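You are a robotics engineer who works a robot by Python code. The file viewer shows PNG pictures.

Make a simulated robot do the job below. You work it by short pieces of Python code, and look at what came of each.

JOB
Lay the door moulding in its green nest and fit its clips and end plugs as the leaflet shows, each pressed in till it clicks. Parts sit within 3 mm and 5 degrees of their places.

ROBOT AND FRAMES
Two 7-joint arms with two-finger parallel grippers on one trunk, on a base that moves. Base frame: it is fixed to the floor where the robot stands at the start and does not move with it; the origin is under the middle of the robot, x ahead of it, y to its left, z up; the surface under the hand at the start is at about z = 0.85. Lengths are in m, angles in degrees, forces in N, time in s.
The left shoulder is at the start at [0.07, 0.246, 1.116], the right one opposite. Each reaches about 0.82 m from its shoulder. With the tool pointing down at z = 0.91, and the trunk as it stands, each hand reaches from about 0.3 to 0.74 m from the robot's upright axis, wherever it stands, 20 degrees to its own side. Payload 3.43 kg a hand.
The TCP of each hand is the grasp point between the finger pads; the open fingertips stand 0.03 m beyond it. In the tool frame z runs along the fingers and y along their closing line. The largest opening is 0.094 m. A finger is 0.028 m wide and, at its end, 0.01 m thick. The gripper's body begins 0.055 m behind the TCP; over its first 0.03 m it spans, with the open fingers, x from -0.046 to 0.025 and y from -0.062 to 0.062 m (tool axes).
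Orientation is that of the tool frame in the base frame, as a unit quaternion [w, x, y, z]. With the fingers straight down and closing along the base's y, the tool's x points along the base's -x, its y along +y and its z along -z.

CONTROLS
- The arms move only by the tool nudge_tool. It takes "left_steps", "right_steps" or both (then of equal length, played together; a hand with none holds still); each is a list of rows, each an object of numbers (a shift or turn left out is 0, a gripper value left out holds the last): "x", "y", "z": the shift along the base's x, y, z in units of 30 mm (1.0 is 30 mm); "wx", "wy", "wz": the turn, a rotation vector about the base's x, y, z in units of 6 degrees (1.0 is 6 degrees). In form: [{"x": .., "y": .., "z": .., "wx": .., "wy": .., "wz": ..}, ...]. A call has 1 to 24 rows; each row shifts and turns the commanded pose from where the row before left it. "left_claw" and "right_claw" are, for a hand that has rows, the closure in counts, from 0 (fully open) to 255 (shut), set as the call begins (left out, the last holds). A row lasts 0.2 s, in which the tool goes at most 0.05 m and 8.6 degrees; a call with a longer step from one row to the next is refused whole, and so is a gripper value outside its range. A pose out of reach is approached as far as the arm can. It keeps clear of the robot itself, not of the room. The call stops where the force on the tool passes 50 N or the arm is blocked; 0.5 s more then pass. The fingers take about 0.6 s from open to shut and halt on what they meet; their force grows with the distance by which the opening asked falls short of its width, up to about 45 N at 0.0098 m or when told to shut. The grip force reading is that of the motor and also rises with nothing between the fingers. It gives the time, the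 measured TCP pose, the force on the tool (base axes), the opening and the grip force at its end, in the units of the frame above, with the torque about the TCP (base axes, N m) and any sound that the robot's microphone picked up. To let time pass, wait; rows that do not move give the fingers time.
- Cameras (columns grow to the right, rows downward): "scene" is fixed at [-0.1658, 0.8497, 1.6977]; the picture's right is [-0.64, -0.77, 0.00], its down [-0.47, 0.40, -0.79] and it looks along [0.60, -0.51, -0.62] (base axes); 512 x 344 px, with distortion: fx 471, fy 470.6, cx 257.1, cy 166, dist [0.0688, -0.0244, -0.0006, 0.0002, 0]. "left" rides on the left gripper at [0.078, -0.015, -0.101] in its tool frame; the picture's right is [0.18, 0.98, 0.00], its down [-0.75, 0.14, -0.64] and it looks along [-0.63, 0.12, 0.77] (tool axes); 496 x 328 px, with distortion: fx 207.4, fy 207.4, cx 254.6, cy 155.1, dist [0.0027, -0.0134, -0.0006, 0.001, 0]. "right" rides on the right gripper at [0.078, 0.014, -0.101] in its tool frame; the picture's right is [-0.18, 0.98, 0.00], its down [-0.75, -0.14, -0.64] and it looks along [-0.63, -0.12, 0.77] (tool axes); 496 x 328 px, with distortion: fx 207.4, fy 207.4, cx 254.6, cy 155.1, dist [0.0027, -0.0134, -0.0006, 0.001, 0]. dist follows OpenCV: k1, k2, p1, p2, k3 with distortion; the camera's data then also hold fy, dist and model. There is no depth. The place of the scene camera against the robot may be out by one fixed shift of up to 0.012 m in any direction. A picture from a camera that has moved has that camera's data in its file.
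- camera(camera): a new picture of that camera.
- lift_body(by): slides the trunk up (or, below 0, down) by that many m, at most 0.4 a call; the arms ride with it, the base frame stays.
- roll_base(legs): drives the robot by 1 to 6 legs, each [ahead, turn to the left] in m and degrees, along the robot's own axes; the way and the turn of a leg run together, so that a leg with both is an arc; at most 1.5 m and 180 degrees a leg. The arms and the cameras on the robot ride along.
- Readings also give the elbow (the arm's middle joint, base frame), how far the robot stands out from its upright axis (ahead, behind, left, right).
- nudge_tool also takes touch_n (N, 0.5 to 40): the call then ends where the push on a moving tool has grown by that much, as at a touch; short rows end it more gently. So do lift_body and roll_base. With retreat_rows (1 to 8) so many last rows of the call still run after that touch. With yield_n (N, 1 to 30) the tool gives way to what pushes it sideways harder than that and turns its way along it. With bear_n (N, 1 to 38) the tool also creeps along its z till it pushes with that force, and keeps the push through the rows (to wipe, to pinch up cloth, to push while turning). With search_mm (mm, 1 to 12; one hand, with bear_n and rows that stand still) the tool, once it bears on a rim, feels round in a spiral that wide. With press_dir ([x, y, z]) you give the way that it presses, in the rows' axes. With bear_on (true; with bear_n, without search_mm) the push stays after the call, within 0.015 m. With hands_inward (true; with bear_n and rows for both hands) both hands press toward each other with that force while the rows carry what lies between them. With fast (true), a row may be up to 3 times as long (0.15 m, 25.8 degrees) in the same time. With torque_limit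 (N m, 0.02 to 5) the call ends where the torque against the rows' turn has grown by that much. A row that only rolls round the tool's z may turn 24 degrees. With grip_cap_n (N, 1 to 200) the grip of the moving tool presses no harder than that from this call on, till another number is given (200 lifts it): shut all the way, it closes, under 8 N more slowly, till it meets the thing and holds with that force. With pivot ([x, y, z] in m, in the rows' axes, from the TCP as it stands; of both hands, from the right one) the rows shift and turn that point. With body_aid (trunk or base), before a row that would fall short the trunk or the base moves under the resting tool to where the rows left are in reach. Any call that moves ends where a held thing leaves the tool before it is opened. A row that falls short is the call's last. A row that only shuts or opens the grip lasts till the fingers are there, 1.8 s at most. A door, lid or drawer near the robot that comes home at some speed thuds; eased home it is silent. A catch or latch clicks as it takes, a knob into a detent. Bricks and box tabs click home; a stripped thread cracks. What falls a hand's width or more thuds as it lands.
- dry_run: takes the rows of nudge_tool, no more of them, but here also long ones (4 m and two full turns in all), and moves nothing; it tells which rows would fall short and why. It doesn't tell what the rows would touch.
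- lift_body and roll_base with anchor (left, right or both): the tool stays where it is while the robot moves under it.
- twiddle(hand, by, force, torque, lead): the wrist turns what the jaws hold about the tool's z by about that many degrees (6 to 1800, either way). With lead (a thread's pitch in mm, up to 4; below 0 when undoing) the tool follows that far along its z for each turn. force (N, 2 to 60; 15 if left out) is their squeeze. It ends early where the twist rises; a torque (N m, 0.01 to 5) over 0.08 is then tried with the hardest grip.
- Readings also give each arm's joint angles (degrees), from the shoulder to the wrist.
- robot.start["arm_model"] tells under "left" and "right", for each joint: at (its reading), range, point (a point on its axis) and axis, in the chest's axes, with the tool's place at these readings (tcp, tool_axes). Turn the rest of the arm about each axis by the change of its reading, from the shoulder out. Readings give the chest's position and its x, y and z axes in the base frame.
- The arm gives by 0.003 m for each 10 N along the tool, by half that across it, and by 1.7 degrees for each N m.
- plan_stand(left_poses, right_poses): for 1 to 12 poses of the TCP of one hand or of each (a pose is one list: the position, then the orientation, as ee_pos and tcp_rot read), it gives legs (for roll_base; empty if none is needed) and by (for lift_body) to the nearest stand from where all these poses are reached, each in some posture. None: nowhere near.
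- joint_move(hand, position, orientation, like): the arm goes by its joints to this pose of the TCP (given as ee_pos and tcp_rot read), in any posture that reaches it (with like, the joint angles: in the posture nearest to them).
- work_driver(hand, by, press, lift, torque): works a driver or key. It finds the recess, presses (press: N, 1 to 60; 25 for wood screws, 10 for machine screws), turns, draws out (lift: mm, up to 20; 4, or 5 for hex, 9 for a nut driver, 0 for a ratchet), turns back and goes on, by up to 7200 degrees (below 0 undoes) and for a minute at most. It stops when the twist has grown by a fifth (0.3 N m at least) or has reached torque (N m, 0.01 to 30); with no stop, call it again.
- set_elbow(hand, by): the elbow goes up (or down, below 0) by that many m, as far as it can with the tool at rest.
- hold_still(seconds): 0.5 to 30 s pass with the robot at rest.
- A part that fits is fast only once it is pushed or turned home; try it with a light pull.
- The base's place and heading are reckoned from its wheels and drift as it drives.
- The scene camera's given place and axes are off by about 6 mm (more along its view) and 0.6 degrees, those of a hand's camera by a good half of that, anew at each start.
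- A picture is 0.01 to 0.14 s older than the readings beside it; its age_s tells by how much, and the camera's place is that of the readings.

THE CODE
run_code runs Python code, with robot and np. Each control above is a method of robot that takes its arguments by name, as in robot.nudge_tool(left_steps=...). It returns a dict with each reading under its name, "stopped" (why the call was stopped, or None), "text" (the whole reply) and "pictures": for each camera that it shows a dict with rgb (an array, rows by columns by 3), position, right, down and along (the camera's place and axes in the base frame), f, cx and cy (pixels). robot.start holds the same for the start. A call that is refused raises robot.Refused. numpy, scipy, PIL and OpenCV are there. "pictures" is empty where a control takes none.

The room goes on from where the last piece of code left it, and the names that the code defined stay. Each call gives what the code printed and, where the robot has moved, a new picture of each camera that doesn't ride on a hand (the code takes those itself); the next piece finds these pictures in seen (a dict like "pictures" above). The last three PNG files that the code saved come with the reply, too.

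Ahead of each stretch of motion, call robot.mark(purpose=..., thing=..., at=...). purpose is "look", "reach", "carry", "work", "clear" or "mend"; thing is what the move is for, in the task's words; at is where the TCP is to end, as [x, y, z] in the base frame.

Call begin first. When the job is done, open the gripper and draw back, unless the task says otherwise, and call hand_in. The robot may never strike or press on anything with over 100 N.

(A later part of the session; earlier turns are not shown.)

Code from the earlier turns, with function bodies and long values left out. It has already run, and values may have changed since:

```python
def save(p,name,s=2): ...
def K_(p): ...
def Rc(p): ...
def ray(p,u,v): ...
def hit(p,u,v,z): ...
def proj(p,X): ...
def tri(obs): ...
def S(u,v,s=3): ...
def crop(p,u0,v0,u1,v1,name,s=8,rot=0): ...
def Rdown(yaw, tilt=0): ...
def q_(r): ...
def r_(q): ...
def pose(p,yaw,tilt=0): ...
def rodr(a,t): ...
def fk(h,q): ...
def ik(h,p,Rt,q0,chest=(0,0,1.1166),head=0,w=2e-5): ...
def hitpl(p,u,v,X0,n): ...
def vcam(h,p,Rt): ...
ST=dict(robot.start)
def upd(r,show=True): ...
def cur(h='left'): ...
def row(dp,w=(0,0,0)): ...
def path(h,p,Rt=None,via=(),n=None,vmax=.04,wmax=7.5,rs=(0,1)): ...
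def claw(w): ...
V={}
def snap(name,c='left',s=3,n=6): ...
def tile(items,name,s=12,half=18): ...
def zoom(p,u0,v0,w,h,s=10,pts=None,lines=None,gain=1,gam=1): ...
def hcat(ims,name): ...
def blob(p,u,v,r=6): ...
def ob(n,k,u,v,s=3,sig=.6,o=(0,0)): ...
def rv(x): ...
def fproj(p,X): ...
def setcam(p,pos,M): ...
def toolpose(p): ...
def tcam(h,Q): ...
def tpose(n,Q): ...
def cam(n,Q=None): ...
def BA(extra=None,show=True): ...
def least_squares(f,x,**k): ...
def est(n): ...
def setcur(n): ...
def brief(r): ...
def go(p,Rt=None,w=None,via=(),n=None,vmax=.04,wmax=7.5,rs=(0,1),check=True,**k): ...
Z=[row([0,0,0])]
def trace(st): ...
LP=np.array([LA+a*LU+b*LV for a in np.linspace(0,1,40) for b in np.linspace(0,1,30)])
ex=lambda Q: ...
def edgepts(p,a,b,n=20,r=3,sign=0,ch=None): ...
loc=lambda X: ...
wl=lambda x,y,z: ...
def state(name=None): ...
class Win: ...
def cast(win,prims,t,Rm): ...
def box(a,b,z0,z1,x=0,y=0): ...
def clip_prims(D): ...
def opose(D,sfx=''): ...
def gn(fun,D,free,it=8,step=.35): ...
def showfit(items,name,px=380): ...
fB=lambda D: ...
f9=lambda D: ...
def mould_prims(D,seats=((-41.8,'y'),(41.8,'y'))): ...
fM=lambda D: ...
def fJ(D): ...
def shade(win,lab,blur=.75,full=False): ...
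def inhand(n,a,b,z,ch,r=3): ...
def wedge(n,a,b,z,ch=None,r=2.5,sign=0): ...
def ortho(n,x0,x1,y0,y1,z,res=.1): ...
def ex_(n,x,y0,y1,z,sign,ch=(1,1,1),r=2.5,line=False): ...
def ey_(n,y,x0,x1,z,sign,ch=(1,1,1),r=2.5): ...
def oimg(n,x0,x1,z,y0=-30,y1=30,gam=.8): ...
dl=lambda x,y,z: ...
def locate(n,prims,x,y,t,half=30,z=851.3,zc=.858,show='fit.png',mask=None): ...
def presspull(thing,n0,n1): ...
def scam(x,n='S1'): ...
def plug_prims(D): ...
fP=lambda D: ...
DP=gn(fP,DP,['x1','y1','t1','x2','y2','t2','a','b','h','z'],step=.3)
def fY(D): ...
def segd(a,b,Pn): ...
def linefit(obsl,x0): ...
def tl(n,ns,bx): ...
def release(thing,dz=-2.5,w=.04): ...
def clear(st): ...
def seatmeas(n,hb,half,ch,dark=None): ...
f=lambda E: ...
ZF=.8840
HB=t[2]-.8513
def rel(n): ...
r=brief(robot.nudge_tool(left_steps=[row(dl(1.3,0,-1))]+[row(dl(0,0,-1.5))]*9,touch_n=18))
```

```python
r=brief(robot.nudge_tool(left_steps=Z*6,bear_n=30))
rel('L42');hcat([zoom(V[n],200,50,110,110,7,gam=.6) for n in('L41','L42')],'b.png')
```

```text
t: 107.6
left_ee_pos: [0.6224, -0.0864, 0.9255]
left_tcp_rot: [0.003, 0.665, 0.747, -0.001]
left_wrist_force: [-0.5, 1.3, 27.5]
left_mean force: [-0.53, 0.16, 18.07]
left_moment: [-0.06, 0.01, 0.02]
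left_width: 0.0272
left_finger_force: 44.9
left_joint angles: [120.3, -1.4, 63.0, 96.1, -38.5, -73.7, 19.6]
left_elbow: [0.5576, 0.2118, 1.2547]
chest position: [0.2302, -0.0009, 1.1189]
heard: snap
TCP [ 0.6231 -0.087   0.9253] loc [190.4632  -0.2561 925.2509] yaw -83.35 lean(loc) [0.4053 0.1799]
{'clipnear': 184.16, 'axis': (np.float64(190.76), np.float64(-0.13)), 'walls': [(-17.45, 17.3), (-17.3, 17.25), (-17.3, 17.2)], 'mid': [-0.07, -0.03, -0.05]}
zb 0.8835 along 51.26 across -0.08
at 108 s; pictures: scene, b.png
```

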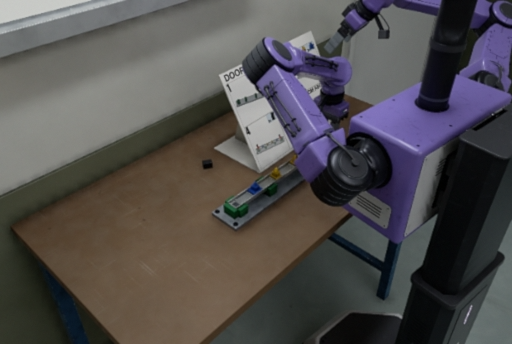

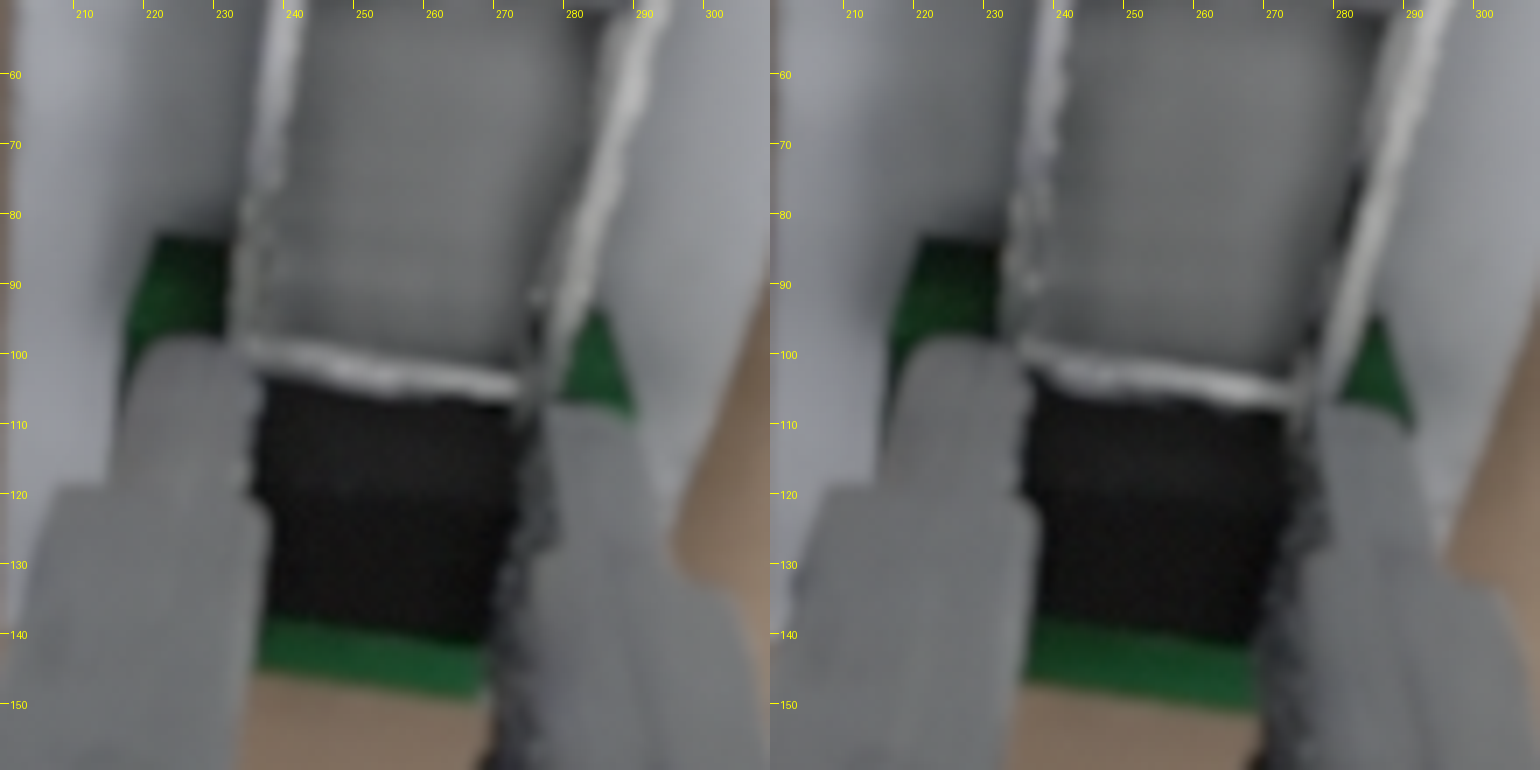

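```python
def pullcheck(n0,n1):
    z0=est(n0)[0][2];dz=3.0
    for i in range(3):
        r=upd(robot.nudge_tool(left_steps=[row(dl(0,0,dz))]+Z*2),False);f=r['left_mean force'];print('pull',f,[l for l in r['text'].split('\n') if 'heard' in l],r['stopped'])
        t,_=state(n1)
        if f[2]<0 and t[2]>z0+.0018: break
        dz=max(0,f[2])*.3+2
    d=dict(V[n1]);d['f32']=np.clip(128+3*(V[n1]['f32']/V[n1]['f32'].mean()*V[n0]['f32'].mean()-V[n0]['f32']),0,255)
    hcat([zoom(p,195,0,135,170,4,gam=.7) for p in(V[n0],V[n1],d)],'a.png')
pullcheck('L42','L43')
```

```text
pull [-0.69, -1.61, 20.85] [] None
TCP [ 0.6224 -0.0865  0.9253] loc [189.9567  -0.8208 925.2966] yaw -83.42 lean(loc) [0.626  0.1328]
pull [1.84, -5.5, 2.9] [] None
TCP [ 0.6218 -0.0865  0.9252] loc [189.8533  -1.4866 925.1833] yaw -83.44 lean(loc) [0.4724 0.0763]
pull [1.39, -4.73, -1.52] [] None
TCP [ 0.6217 -0.0877  0.9271] loc [191.0501  -1.7337 927.119 ] yaw -83.35 lean(loc) [0.3913 0.0112]
at 110 s; pictures: scene, a.png
```

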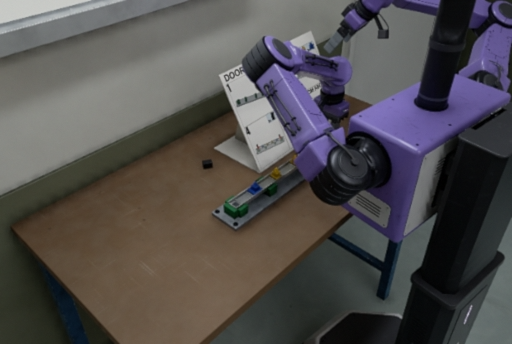

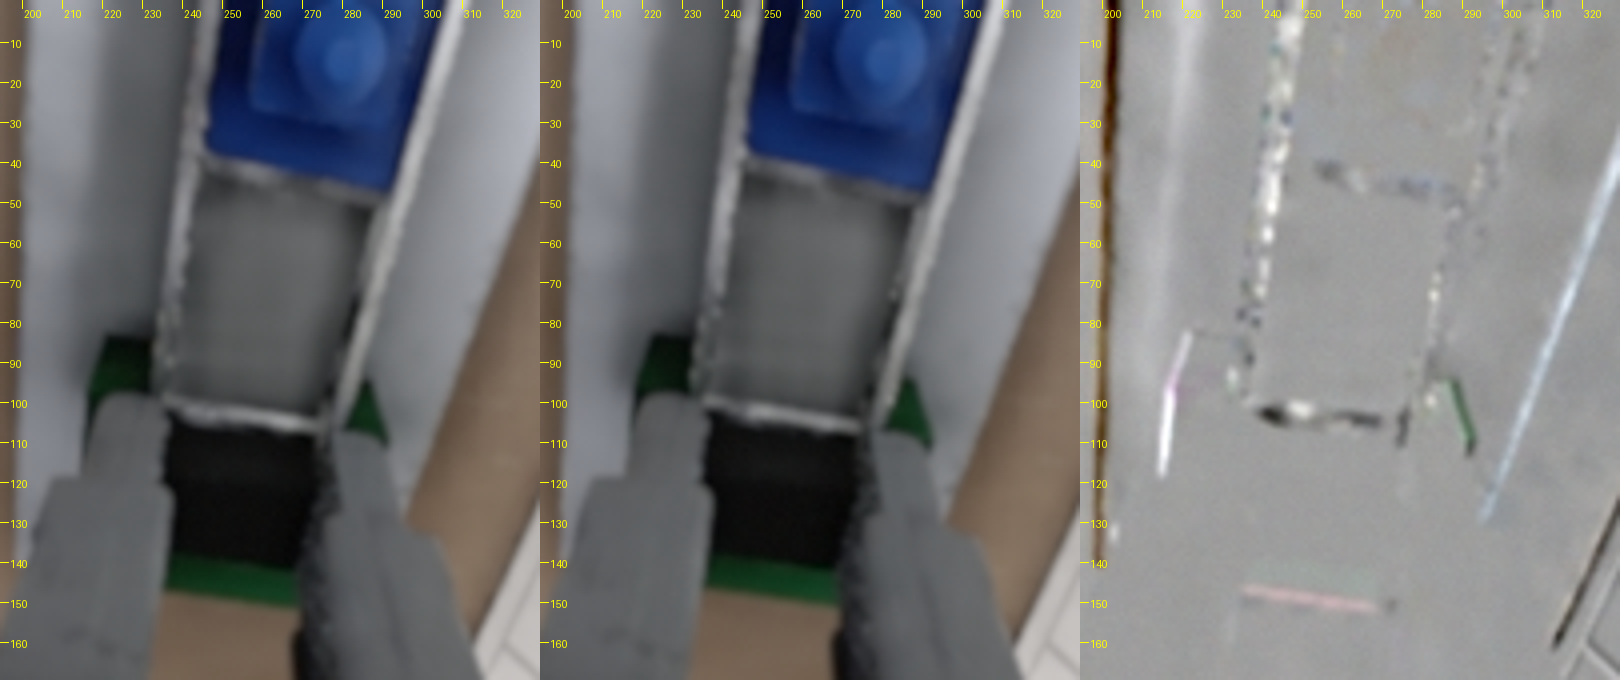

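```python
r=upd(robot.nudge_tool(left_steps=[row(dl(1.2,.4,-2.3))]),False)
robot.mark(purpose='clear',thing='end plug',at=[float(a) for a in r['left_ee_pos']])
brief(robot.nudge_tool(left_steps=Z,left_claw=claw(.048)))
t,_=state()
kw=dict(p=[.7925,.2415,.920],Rt=Rdown(-22.2),via=[[t[0],t[1],1.0],[.605,.13,1.005],[.67,.285,1.0],[.785,.26,.975]],vmax=.037,rs=(.5,.95))
st=path('left',**kw);clear(st);print(robot.dry_run(left_steps=st+[row([0,0,-.028])])['text'])
q=np.array(ST['left_joint angles']);ch=np.array(ST['chest position'])
for p,Rr in trace(st+[row([0,0,-.028])]):
    q,e=ik('left',p,Rr,q,ch);pts=[a+ch for a in fk('left',q)[2]];print(np.round(q),round(e,4),round(segd(pts[3],pts[5],LP),3))
```

```text
t: 111.0
left_ee_pos: [0.6238, -0.0843, 0.9232]
left_tcp_rot: [-0.003, 0.664, 0.748, -0.003]
left_wrist_force: [0.0, -0.4, 0.8]
left_mean force: [-0.29, -0.76, 0.59]
left_moment: [-0.01, -0.02, 0.01]
left_width: 0.0481
left_finger_force: 0.1
left_joint angles: [120.7, -1.5, 62.7, 96.1, -37.3, -74.0, 19.2]
left_elbow: [0.5553, 0.2125, 1.2579]
chest position: [0.2324, -0.0004, 1.118]
TCP [ 0.624 -0.085  0.924] loc [188.6117   0.8761 923.9807] yaw -83.26 lean(loc) [-0.0165 -0.4543]
[ 0.6239 -0.0841  0.9368] leaflet 0.063 wall 0.351
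[ 0.6236 -0.0804  0.9524] leaflet 0.071 wall 0.351
[ 0.6228 -0.0712  0.9689] leaflet 0.078 wall 0.351
[ 0.6214 -0.0554  0.9835] leaflet 0.084 wall 0.35
[ 0.6195 -0.034   0.9938] leaflet 0.088 wall 0.35
[ 0.6173 -0.0089  0.9998] leaflet 0.09 wall 0.349
[0.6148 0.0185 1.0024] leaflet 0.09 wall 0.348
[0.6128 0.0474 1.003 ] leaflet 0.088 wall 0.347
[0.6124 0.0775 1.0035] leaflet 0.084 wall 0.344
[0.614  0.1083 1.0037] leaflet 0.079 wall 0.339
[0.618  0.1394 1.0037] leaflet 0.072 wall 0.331
[0.6247 0.1701 1.0034] leaflet 0.065 wall 0.318
[0.6344 0.1999 1.0027] leaflet 0.07 wall 0.3
[0.6473 0.2278 1.0016] leaflet 0.079 wall 0.28
[0.6647 0.2522 0.9993] leaflet 0.092 wall 0.257
[0.6877 0.2691 0.9955] leaflet 0.099 wall 0.23
[0.7141 0.2742 0.9903] leaflet 0.074 wall 0.203
[0.7389 0.2698 0.9844] leaflet 0.051 wall 0.179
[0.7598 0.2637 0.9747] leaflet 0.038 wall 0.159
[0.7753 0.2571 0.9612] leaflet 0.03 wall 0.146
[0.785  0.2509 0.9462] leaflet 0.034 wall 0.139
[0.7902 0.2456 0.9319] leaflet 0.027 wall 0.134
[0.7925 0.2415 0.92  ] leaflet 0.017 wall 0.132
every row is in reach
[122.  -1.  63.  96. -36. -75.  19.] 0.0 0.203
[123.   1.  64.  97. -34. -77.  19.] 0.0 0.211
[125.   3.  65.  98. -32. -79.  19.] 0.0 0.219
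[127.   6.  66. 101. -31. -80.  19.] 0.0 0.225
[129.  11.  65. 105. -31. -81.  18.] 0.0 0.229
[131.  15.  65. 109. -31. -82.  18.] 0.0 0.23
[132.  21.  64. 113. -32. -82.  17.] 0.0 0.23
[133.  26.  62. 117. -33. -83.  16.] 0.0 0.228
[135.  32.  60. 121. -34. -84.  14.] 0.0 0.225
[136.  38.  58. 123. -35. -86.  12.] 0.0 0.219
[137.  44.  56. 125. -36. -88.  10.] 0.0 0.212
[139.  49.  53. 125. -36. -91.  10.] 0.0 0.204
[141.  53.  49. 125. -37. -92.  13.] 0.0 0.199
[142.  56.  46. 123. -38. -94.  16.] 0.0 0.194
[143.  58.  43. 119. -38. -95.  19.] 0.0 0.189
[141.  57.  42. 114. -39. -94.  21.] 0.0 0.179
[138.  53.  42. 108. -38. -92.  23.] 0.0 0.162
[135.  48.  43. 102. -38. -89.  26.] 0.0 0.142
[131.  44.  43.  97. -37. -87.  29.] 0.0 0.123
[129.  41.  43.  93. -37. -84.  33.] 0.0 0.106
[126.  38.  42.  90. -37. -82.  36.] 0.0 0.093
[124.  37.  42.  89. -38. -80.  35.] 0.0 0.084
[122.  36.  42.  88. -39. -79.  35.] 0.0 0.078
[119.  36.  42.  88. -42. -75.  34.] 0.0 0.078
at 111 s; pictures: scene
```

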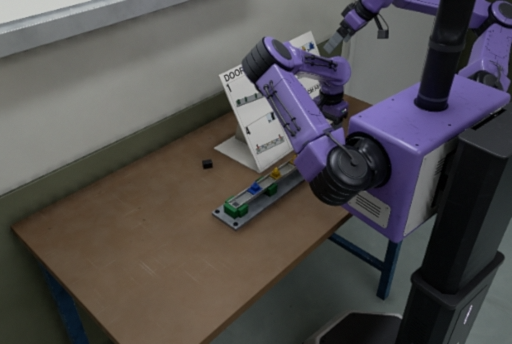

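```python
robot.mark(purpose='reach',thing='end plug',at=[.7925,.241,.893])
go(**kw)
state('L44');save(V['L44'],'L44.png',2)
DP.update(a=17.5,h=20)
D=locate('L44',plug_prims(DP),792.5,240.8,-22.2,half=26,zc=.861)
```

```text
t: 116.2
left_ee_pos: [0.7917, 0.2415, 0.9204]
left_tcp_rot: [-0.001, 0.195, 0.981, 0.002]
left_wrist_force: [-1.0, -0.5, -0.7]
left_moment: [0.02, 0.01, -0.02]
left_width: 0.0481
left_finger_force: 0.0
left_joint angles: [121.8, 35.8, 42.7, 88.1, -39.2, -78.6, 35.3]
left_elbow: [0.5217, 0.4008, 1.2279]
chest position: [0.2323, 0.0004, 1.1185]
TCP [0.7929 0.2411 0.9193] loc [-115.5455  206.7099  919.3267] yaw -22.42 lean(loc) [-0.2928 -0.0158]
{'x': 792.35, 'y': 239.59, 't': -22.93} rms 2.35
{'x': 792.35, 'y': 239.59, 't': -22.93} rms 2.35
at 116 s; pictures: scene, L44.png, fit.png
```

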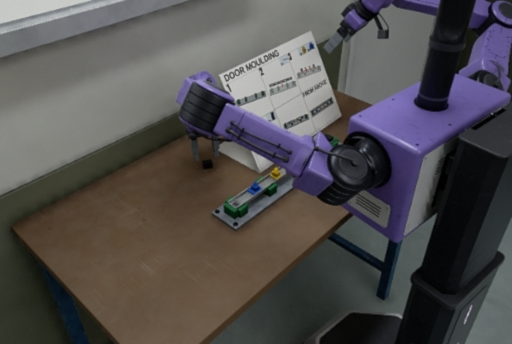

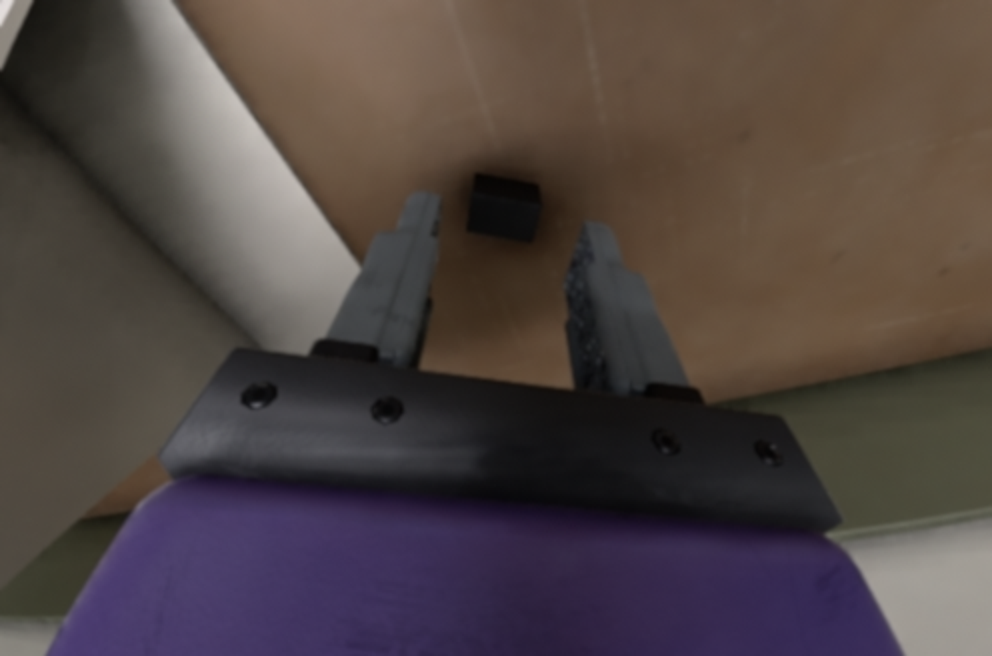

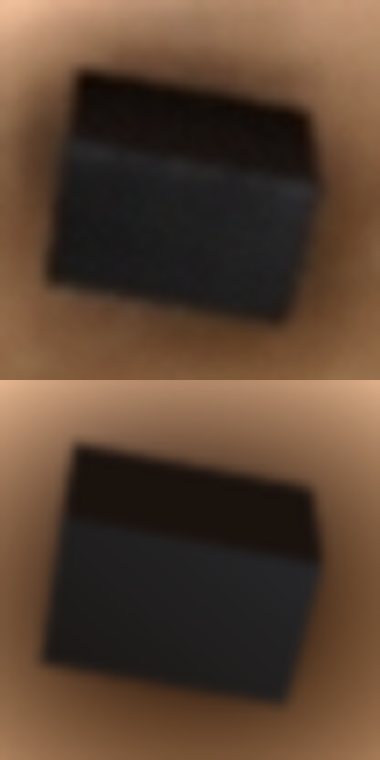

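```python
setcur('L44')
go([D['x']*1e-3,D['y']*1e-3,.8930],Rdown(D['t']),n=4)
t,_=state()
assert .8915<t[2]<.8955
brief(robot.nudge_tool(left_steps=Z*2,left_claw=255))
t,_=state('L45');HB=t[2]-.8513;zoom(V['L45'],205,70,100,100,8,gam=.6).save('a.png')
kw=dict(p=wl(-198,-1,.901+HB),Rt=Rdown(-83.3),via=[[t[0]-.003,t[1]+.005,.975],[.69,.295,.99],wl(-198,3,.985)],vmax=.03,rs=(.3,.92))
st=path('left',**kw);clear(st);print(robot.dry_run(left_steps=st+[row([0,0,-.03])])['text'])
```

```text
t: 117.5
left_ee_pos: [0.7915, 0.2397, 0.8939]
left_tcp_rot: [0.0, 0.199, 0.98, 0.002]
left_wrist_force: [0.0, -0.5, -0.2]
left_moment: [-0.04, -0.01, 0.0]
left_width: 0.0481
left_finger_force: 0.1
left_joint angles: [119.4, 35.0, 41.9, 88.2, -41.5, -74.9, 34.3]
left_elbow: [0.5275, 0.3933, 1.2216]
chest position: [0.2325, 0.0005, 1.1185]
TCP [0.7922 0.2395 0.894 ] loc [-114.0631  205.7676  893.9649] yaw -22.92 lean(loc) [-0.2274  0.0991]
t: 118.2
left_ee_pos: [0.7917, 0.2396, 0.8938]
left_tcp_rot: [0.0, 0.199, 0.98, 0.002]
left_wrist_force: [0.9, -0.9, 0.3]
left_mean force: [-0.3, 0.25, 0.14]
left_moment: [0.03, -0.02, -0.03]
left_width: 0.0271
left_finger_force: 45.3
left_joint angles: [119.4, 35.0, 41.9, 88.2, -41.6, -74.8, 34.3]
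left_elbow: [0.5275, 0.3933, 1.2216]
chest position: [0.2325, 0.0003, 1.1185]
TCP [0.7923 0.2394 0.8939] loc [-113.9431  205.8898  893.8929] yaw -22.91 lean(loc) [-0.2124  0.1366]
[0.7917 0.2401 0.9037] leaflet 0.016 wall 0.133
[0.7904 0.2414 0.9165] leaflet 0.016 wall 0.134
[0.7874 0.2435 0.9317] leaflet 0.025 wall 0.137
[0.7819 0.247  0.9483] leaflet 0.027 wall 0.142
[0.7721 0.2526 0.9645] leaflet 0.026 wall 0.151
[0.7571 0.2607 0.9768] leaflet 0.038 wall 0.165
[0.7381 0.2705 0.9827] leaflet 0.049 wall 0.181
[0.7174 0.2798 0.9853] leaflet 0.071 wall 0.199
[0.6957 0.2873 0.9871] leaflet 0.096 wall 0.22
[0.6735 0.2927 0.988 ] leaflet 0.122 wall 0.243
[0.6515 0.296  0.988 ] leaflet 0.133 wall 0.267
[0.6304 0.2973 0.9872] leaflet 0.137 wall 0.291
[0.611  0.298  0.9837] leaflet 0.143 wall 0.313
[0.5948 0.2986 0.9762] leaflet 0.148 wall 0.333
[0.584  0.2988 0.965 ] leaflet 0.151 wall 0.347
[0.5788 0.2988 0.9533] leaflet 0.151 wall 0.352
[0.577  0.2988 0.9436] leaflet 0.149 wall 0.354
every row is in reach
at 118 s; pictures: scene, a.png
```

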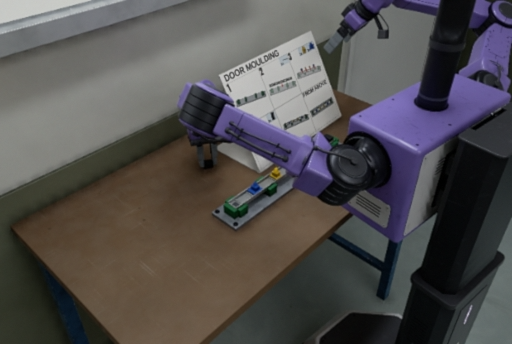

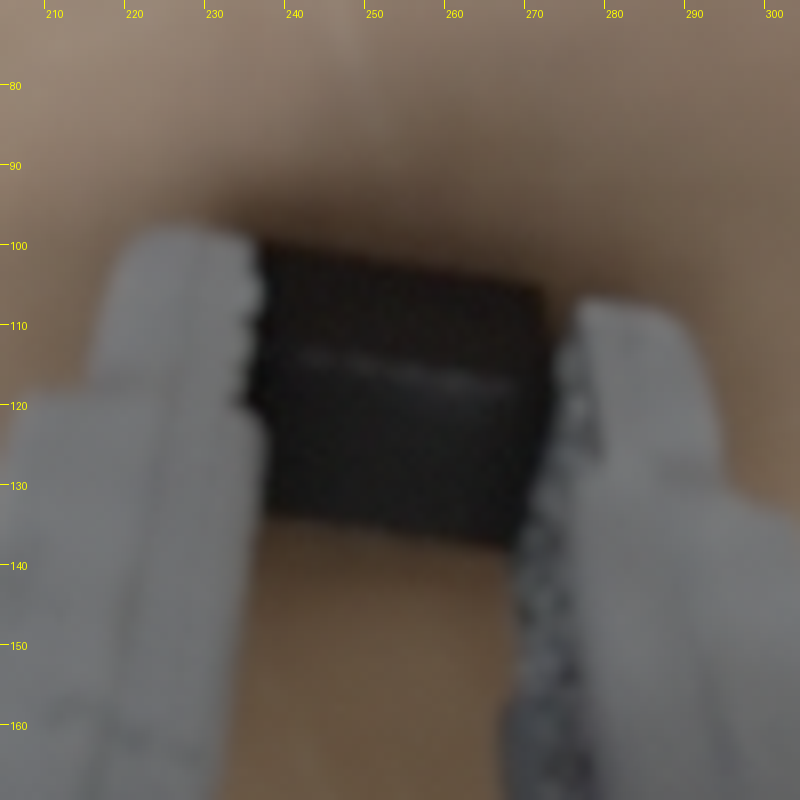

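```python
print(inhand('L45',(241,100),(268,104.7),HB,(1,0,0)).mean(0),inhand('L45',(240,134),(266,137.5),HB-.020,(1,0,0)).mean(0))
robot.mark(purpose='carry',thing='end plug',at=[float(a) for a in wl(-197.5,-1,ZF+HB)])
go(**kw)
t,Rm=state('L46');print(loc(t+Rm@[0,0,HB]));save(V['L46'],'L46.png',2)
hcat([oimg('L46',-255,-160,ZF+.004,-45,45),zoom(V['L46'],215,60,80,110,8,gam=.7)],'a.png')
```

```text
[ 8.51   -0.4963 42.5929] [-8.7676  1.5938 22.5929]
t: 122.2
left_ee_pos: [0.5768, 0.2981, 0.9446]
left_tcp_rot: [-0.002, 0.664, 0.748, -0.002]
left_wrist_force: [0.2, 0.3, -0.6]
left_moment: [0.0, 0.01, 0.0]
left_width: 0.0271
left_finger_force: 45.5
left_joint angles: [148.5, 86.9, 34.3, 138.3, -50.5, -109.7, 2.2]
left_elbow: [0.3391, 0.5362, 1.1327]
chest position: [0.2323, 0.0006, 1.1182]
TCP [0.5766 0.2978 0.9439] loc [-197.125    -1.5528  943.8599] yaw -83.16 lean(loc) [-0.0615 -0.3726]
[-197.1707   -1.8298  901.2679]
at 122 s; pictures: scene, L46.png, a.png
```

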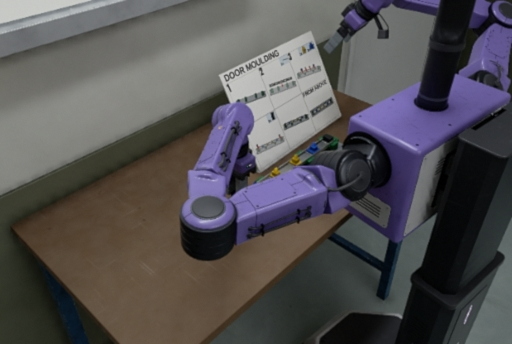

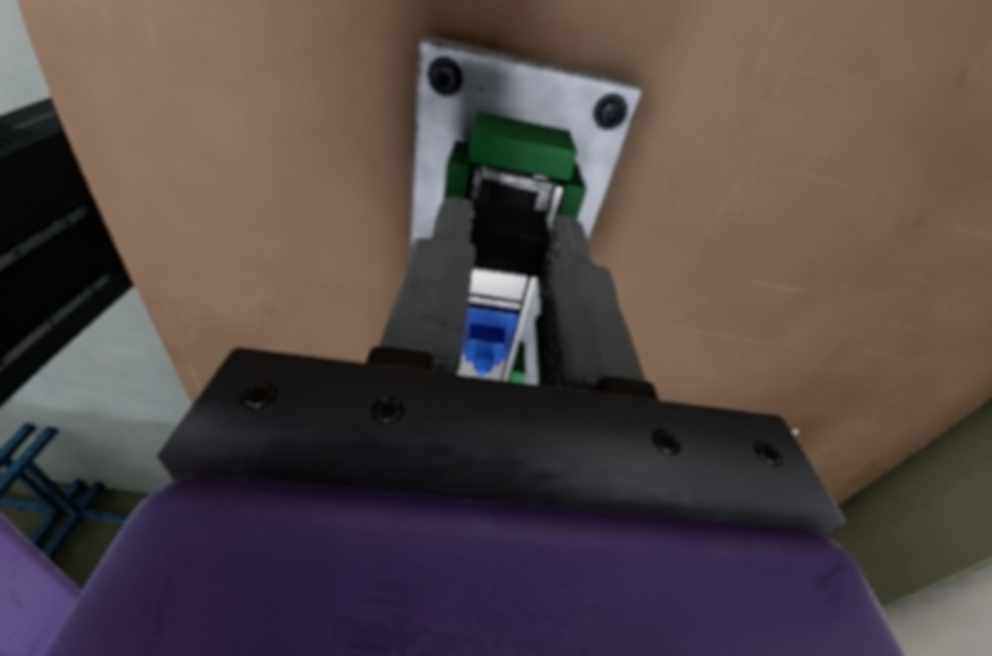

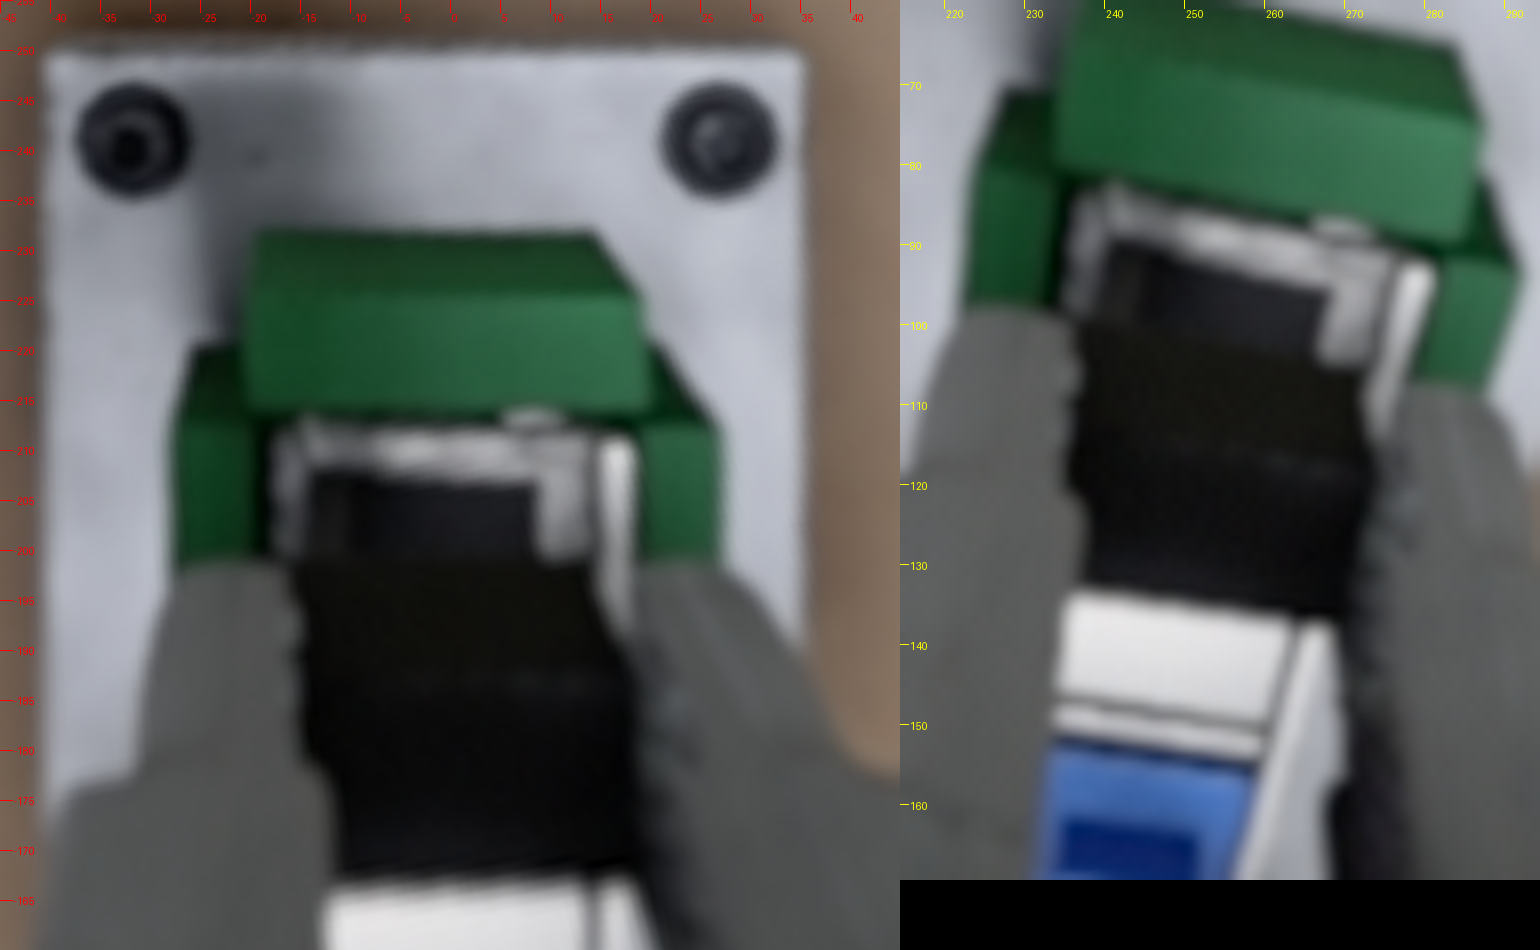

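```python
def rel0(n,new=True):
    t,Rm=state(n) if new else est(n);a=loc(t+Rm@[0,0,HB])
    dk=ex_(n,-205,-4,6,ZF,-1);ds=ey_(n,9.3,dk+.7,dk+2.2,ZF,1);g=ex_(n,-213.9,-12,0,.8874,-1,(0,1,0),1.5);gs=(ey_(n,-20.8,-224,-217,.8874,-1)+ey_(n,19.5,-225,-222,.8874,1))/2
    print(n,'zb',round(a[2],1),'dark',dk,ds,'green',g,gs,'need',round(dk-2.4+8.5-a[0],2),round(ds-9.7-a[1],2))
rel0('L46',False)
r=upd(robot.nudge_tool(left_steps=[row(dl(-1.0,.9,-2.2),[0,0,-.15]),row(dl(-.6,.4,-2.2))]),False)
rel0('L47')
```

```text
L46 zb 901.3 dark -205.3 9.2 green -214.05 -1.8499999999999996 need -2.03 1.33
TCP [0.5787 0.298  0.9401] loc [-197.04      0.5682  940.054 ] yaw -83.12 lean(loc) [-0.0685 -0.3799]
L47 zb 897.5 dark -203.75 9.8 green -212.8 -1.75 need -0.56 -0.19
at 123 s; pictures: scene
```

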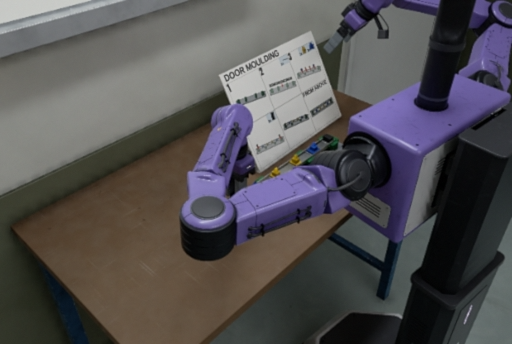

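```python
r=brief(robot.nudge_tool(left_steps=[row(dl(-.4,-.1,-2))]+[row(dl(0,0,-2))]*8,touch_n=6))
rel0('L48');hcat([zoom(V[n],200,50,110,110,7,gam=.6) for n in('L47','L48')],'b.png')
```

```text
t: 124.6
left_ee_pos: [0.5768, 0.299, 0.9325]
left_tcp_rot: [0.0, 0.666, 0.746, -0.003]
left_wrist_force: [0.4, 0.2, -1.9]
left_moment: [0.01, -0.05, 0.04]
left_width: 0.0271
left_finger_force: 45.3
left_joint angles: [147.3, 88.1, 33.2, 138.4, -53.7, -108.1, 0.5]
left_elbow: [0.3339, 0.5336, 1.1304]
chest position: [0.2326, 0.0006, 1.1181]
stopped in row 6 (left hand): the force on the tool changed by as much as was asked; the commanded pose now lies on the row's line, as far along as the tool got
TCP [0.5769 0.2997 0.9325] loc [-198.8898   -1.0232  932.5054] yaw -83.47 lean(loc) [ 0.2662 -0.2073]
L48 zb 889.9 dark -205.8 6.95 green -213.3 -2.0500000000000007 need -1.01 -1.57
at 125 s; pictures: scene, b.png
```

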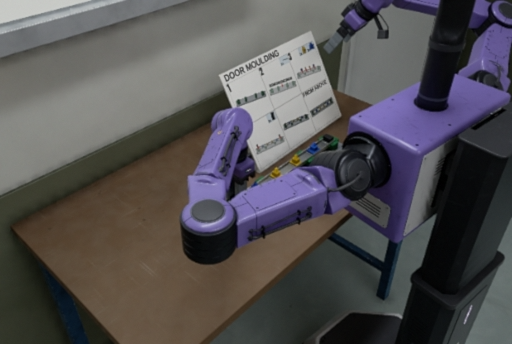

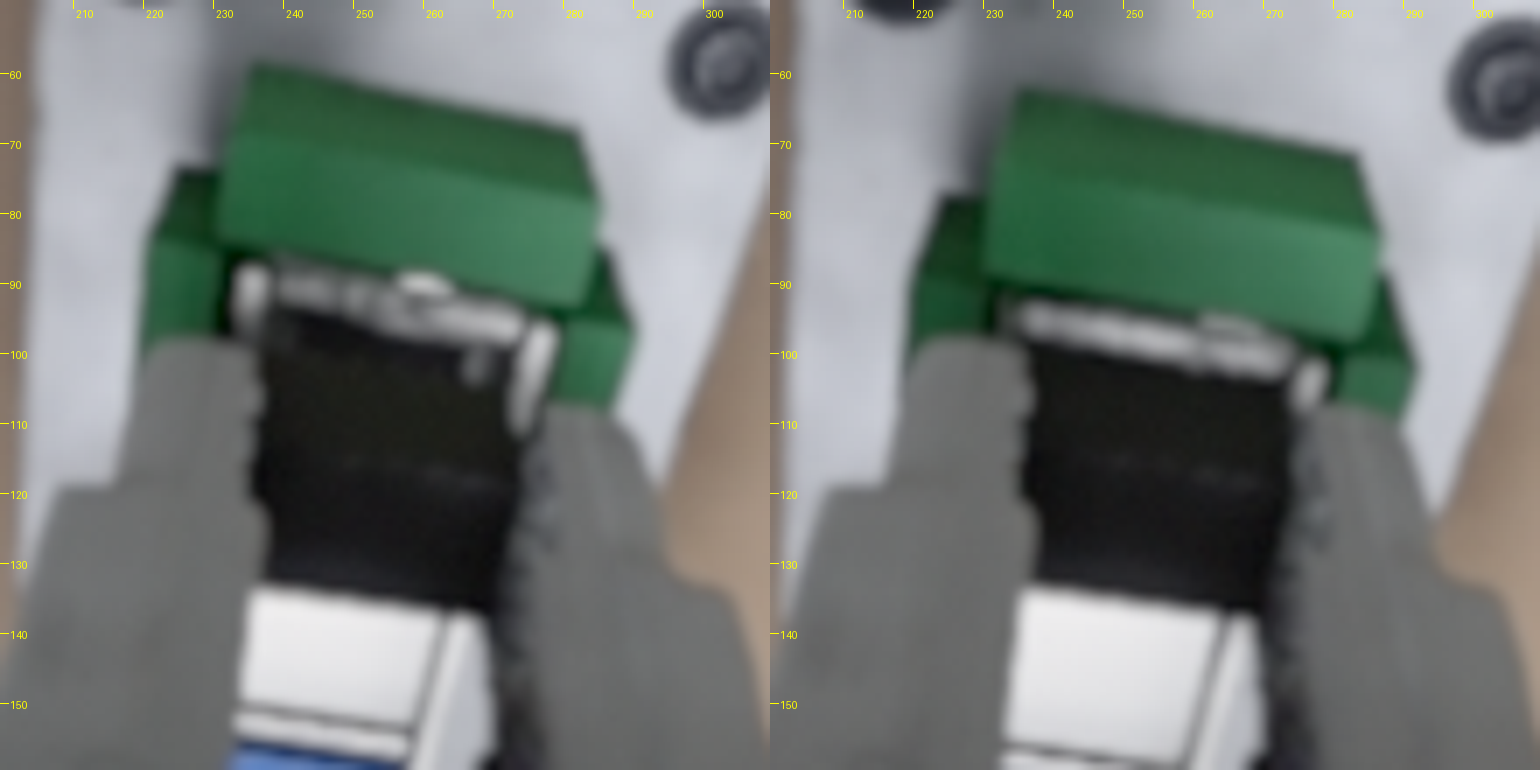

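```python
robot.mark(purpose='work',thing='end plug',at=[float(a) for a in wl(-198.5,-1,ZF+HB)])
r=brief(robot.nudge_tool(left_steps=Z*6,bear_n=30))
rel0('L49');hcat([zoom(V[n],200,50,110,110,7,gam=.6) for n in('L48','L49')],'b.png')
```

```text
t: 126.0
left_ee_pos: [0.5765, 0.2988, 0.927]
left_tcp_rot: [0.003, 0.665, 0.746, 0.004]
left_wrist_force: [-0.5, 2.8, 28.9]
left_mean force: [0.9, 1.45, 15.52]
left_moment: [0.08, -0.05, 0.03]
left_width: 0.0271
left_finger_force: 45.1
left_joint angles: [146.4, 88.1, 32.5, 138.5, -56.3, -106.5, -0.3]
left_elbow: [0.3385, 0.5368, 1.1242]
chest position: [0.2309, -0.0018, 1.1175]
heard: snap
TCP [0.5772 0.2991 0.927 ] loc [-198.2556   -0.7342  927.0093] yaw -83.47 lean(loc) [-0.038   0.6369]
L49 zb 884.4 dark -205.9 11.75 green -212.65 -1.5250000000000004 need -1.52 2.31
at 126 s; pictures: scene, b.png
```

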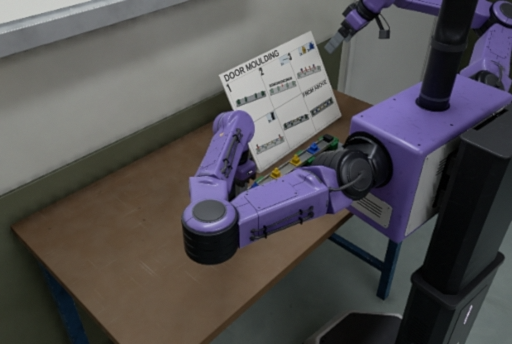

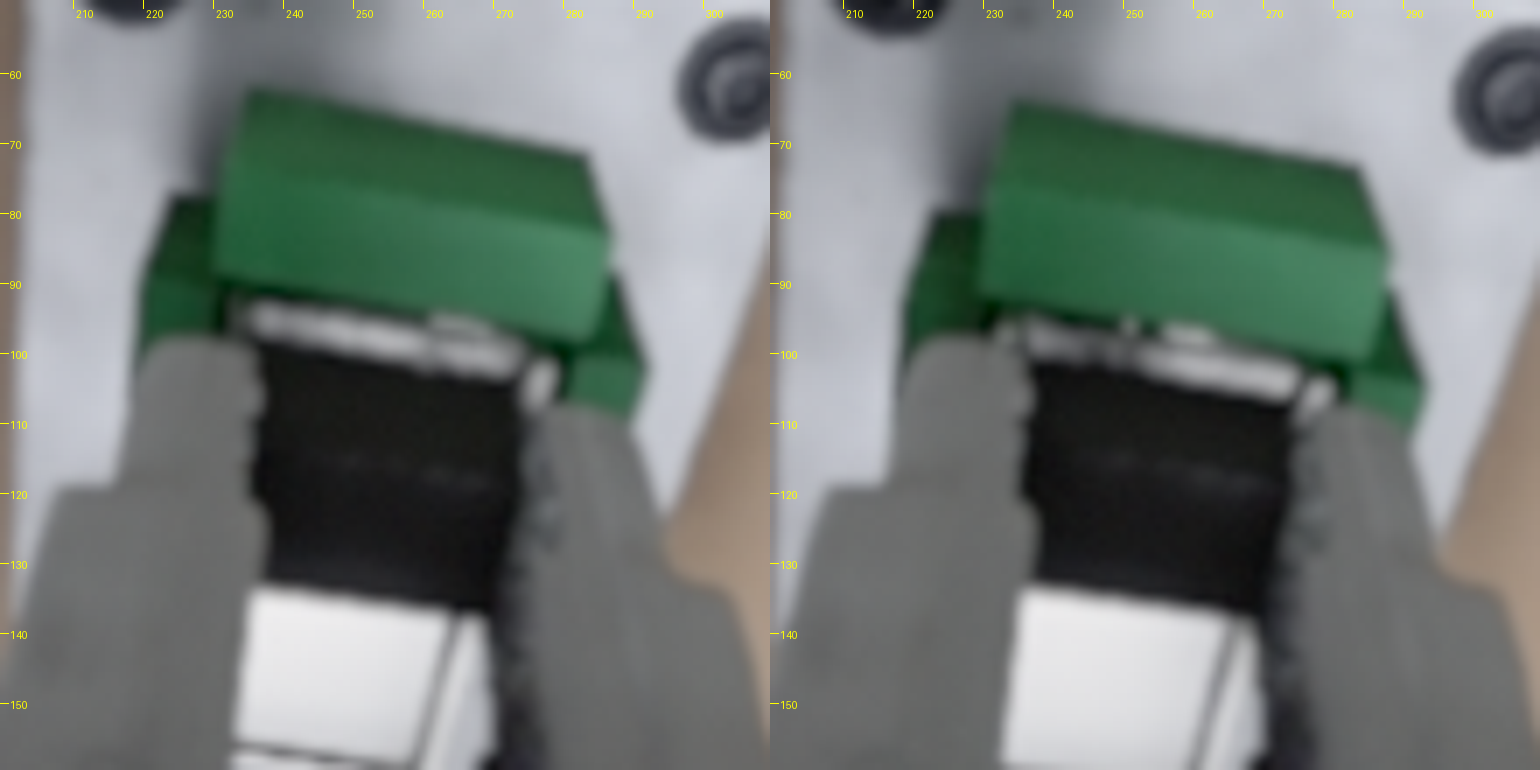

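```python
r=brief(robot.nudge_tool(left_steps=[row(dl(0,0,4.5))]*3+Z*2))
state('L50');n0,n1='L49','L50'
d=dict(V[n1]);d['f32']=np.clip(128+3*(V[n1]['f32']/V[n1]['f32'].mean()*V[n0]['f32'].mean()-V[n0]['f32']),0,255)
hcat([zoom(p,195,20,135,170,4,gam=.7) for p in(V[n0],V[n1],d)],'a.png')
```

```text
t: 127.1
left_ee_pos: [0.5771, 0.2992, 0.9281]
left_tcp_rot: [0.002, 0.666, 0.746, -0.002]
left_wrist_force: [2.0, -1.3, -2.7]
left_mean force: [1.53, -1.57, -2.07]
left_moment: [-0.03, -0.13, 0.01]
left_width: 0.0271
left_finger_force: 45.5
left_joint angles: [147.1, 88.5, 32.9, 138.6, -54.6, -107.7, 0.3]
left_elbow: [0.3379, 0.5333, 1.1234]
chest position: [0.233, -0.0, 1.1189]
TCP [0.5778 0.2994 0.9286] loc [-198.5518   -0.1094  928.5859] yaw -83.44 lean(loc) [ 0.2738 -0.0087]
at 127 s; pictures: scene, a.png
```

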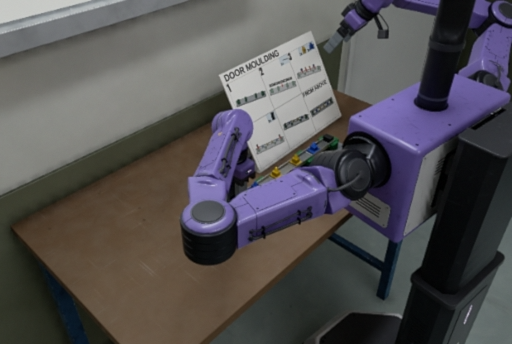

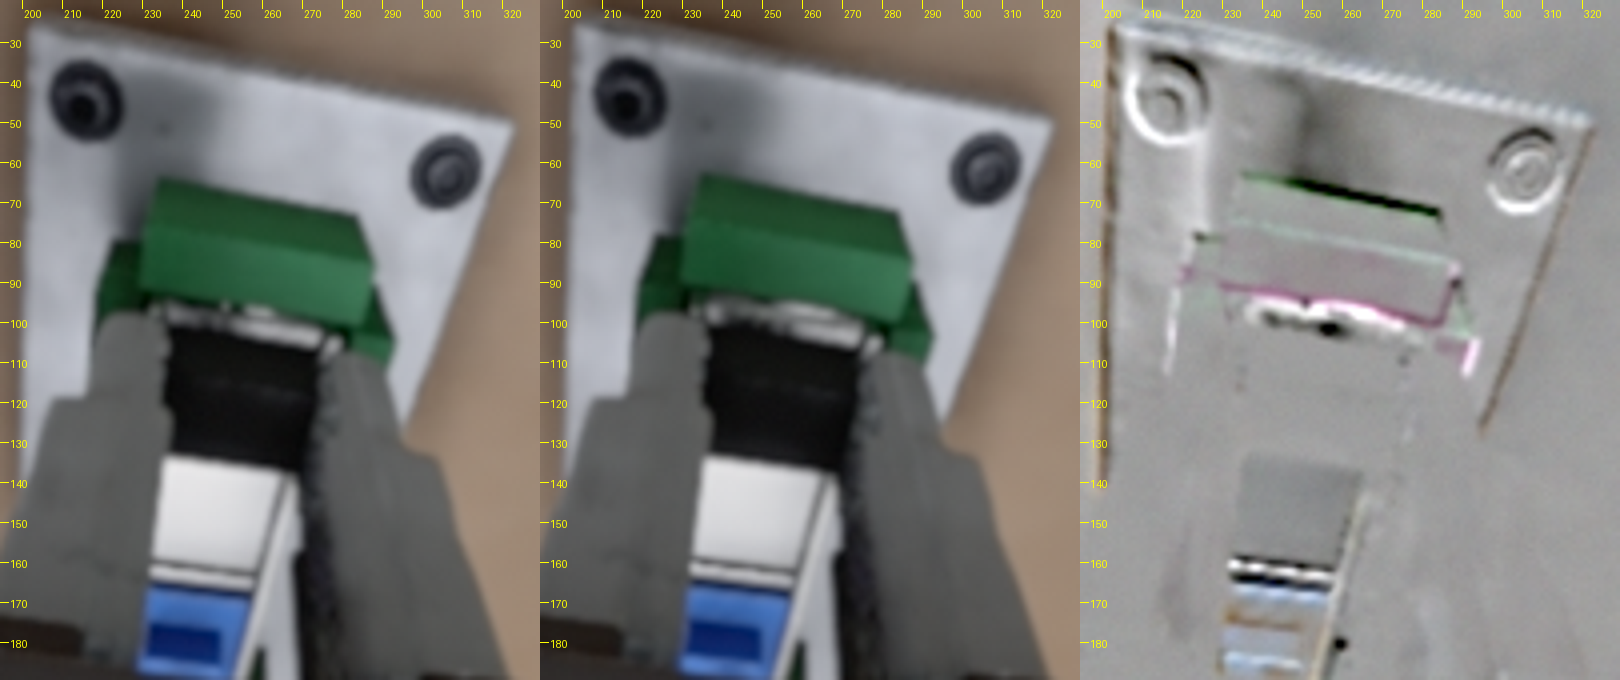

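```python
t,_=release('end plug',dz=-2.5,w=.05)
robot.mark(purpose='clear',thing='door moulding',at=[.59,.335,1.17])
go([.59,.335,1.17],Rdown(-83.3,15),w=.094,via=[[t[0],t[1],1.05]],vmax=.032,rs=(.25,1))
state('L51');save(V['L51'],'L51.png',3);snap('S51','scene',0);crop(V['S51'],200,110,360,240,'a.png',8)
zoom(V['L51'],200,0,120,195,6).save('b.png')
```

```text
0.05 [] None
TCP [0.5765 0.3004 0.9268] loc [-199.6925   -1.2829  926.7674] yaw -83.52 lean(loc) [ 0.0635 -0.2046]
t: 131.0
left_ee_pos: [0.591, 0.3348, 1.1707]
left_tcp_rot: [0.098, 0.66, 0.74, -0.088]
left_wrist_force: [0.2, 0.2, -0.4]
left_moment: [0.0, -0.03, 0.0]
left_width: 0.0939
left_finger_force: 0.1
left_joint angles: [151.9, 82.4, 66.5, 113.8, 1.9, -142.4, 13.9]
left_elbow: [0.3456, 0.5315, 1.1699]
chest position: [0.2317, 0.0004, 1.1184]
TCP [0.5914 0.3348 1.1707] loc [-232.116    17.5182 1170.6793] yaw -83.42 lean(loc) [14.9551 -0.039 ]
at 131 s; pictures: scene, L51.png, a.png, b.png
```

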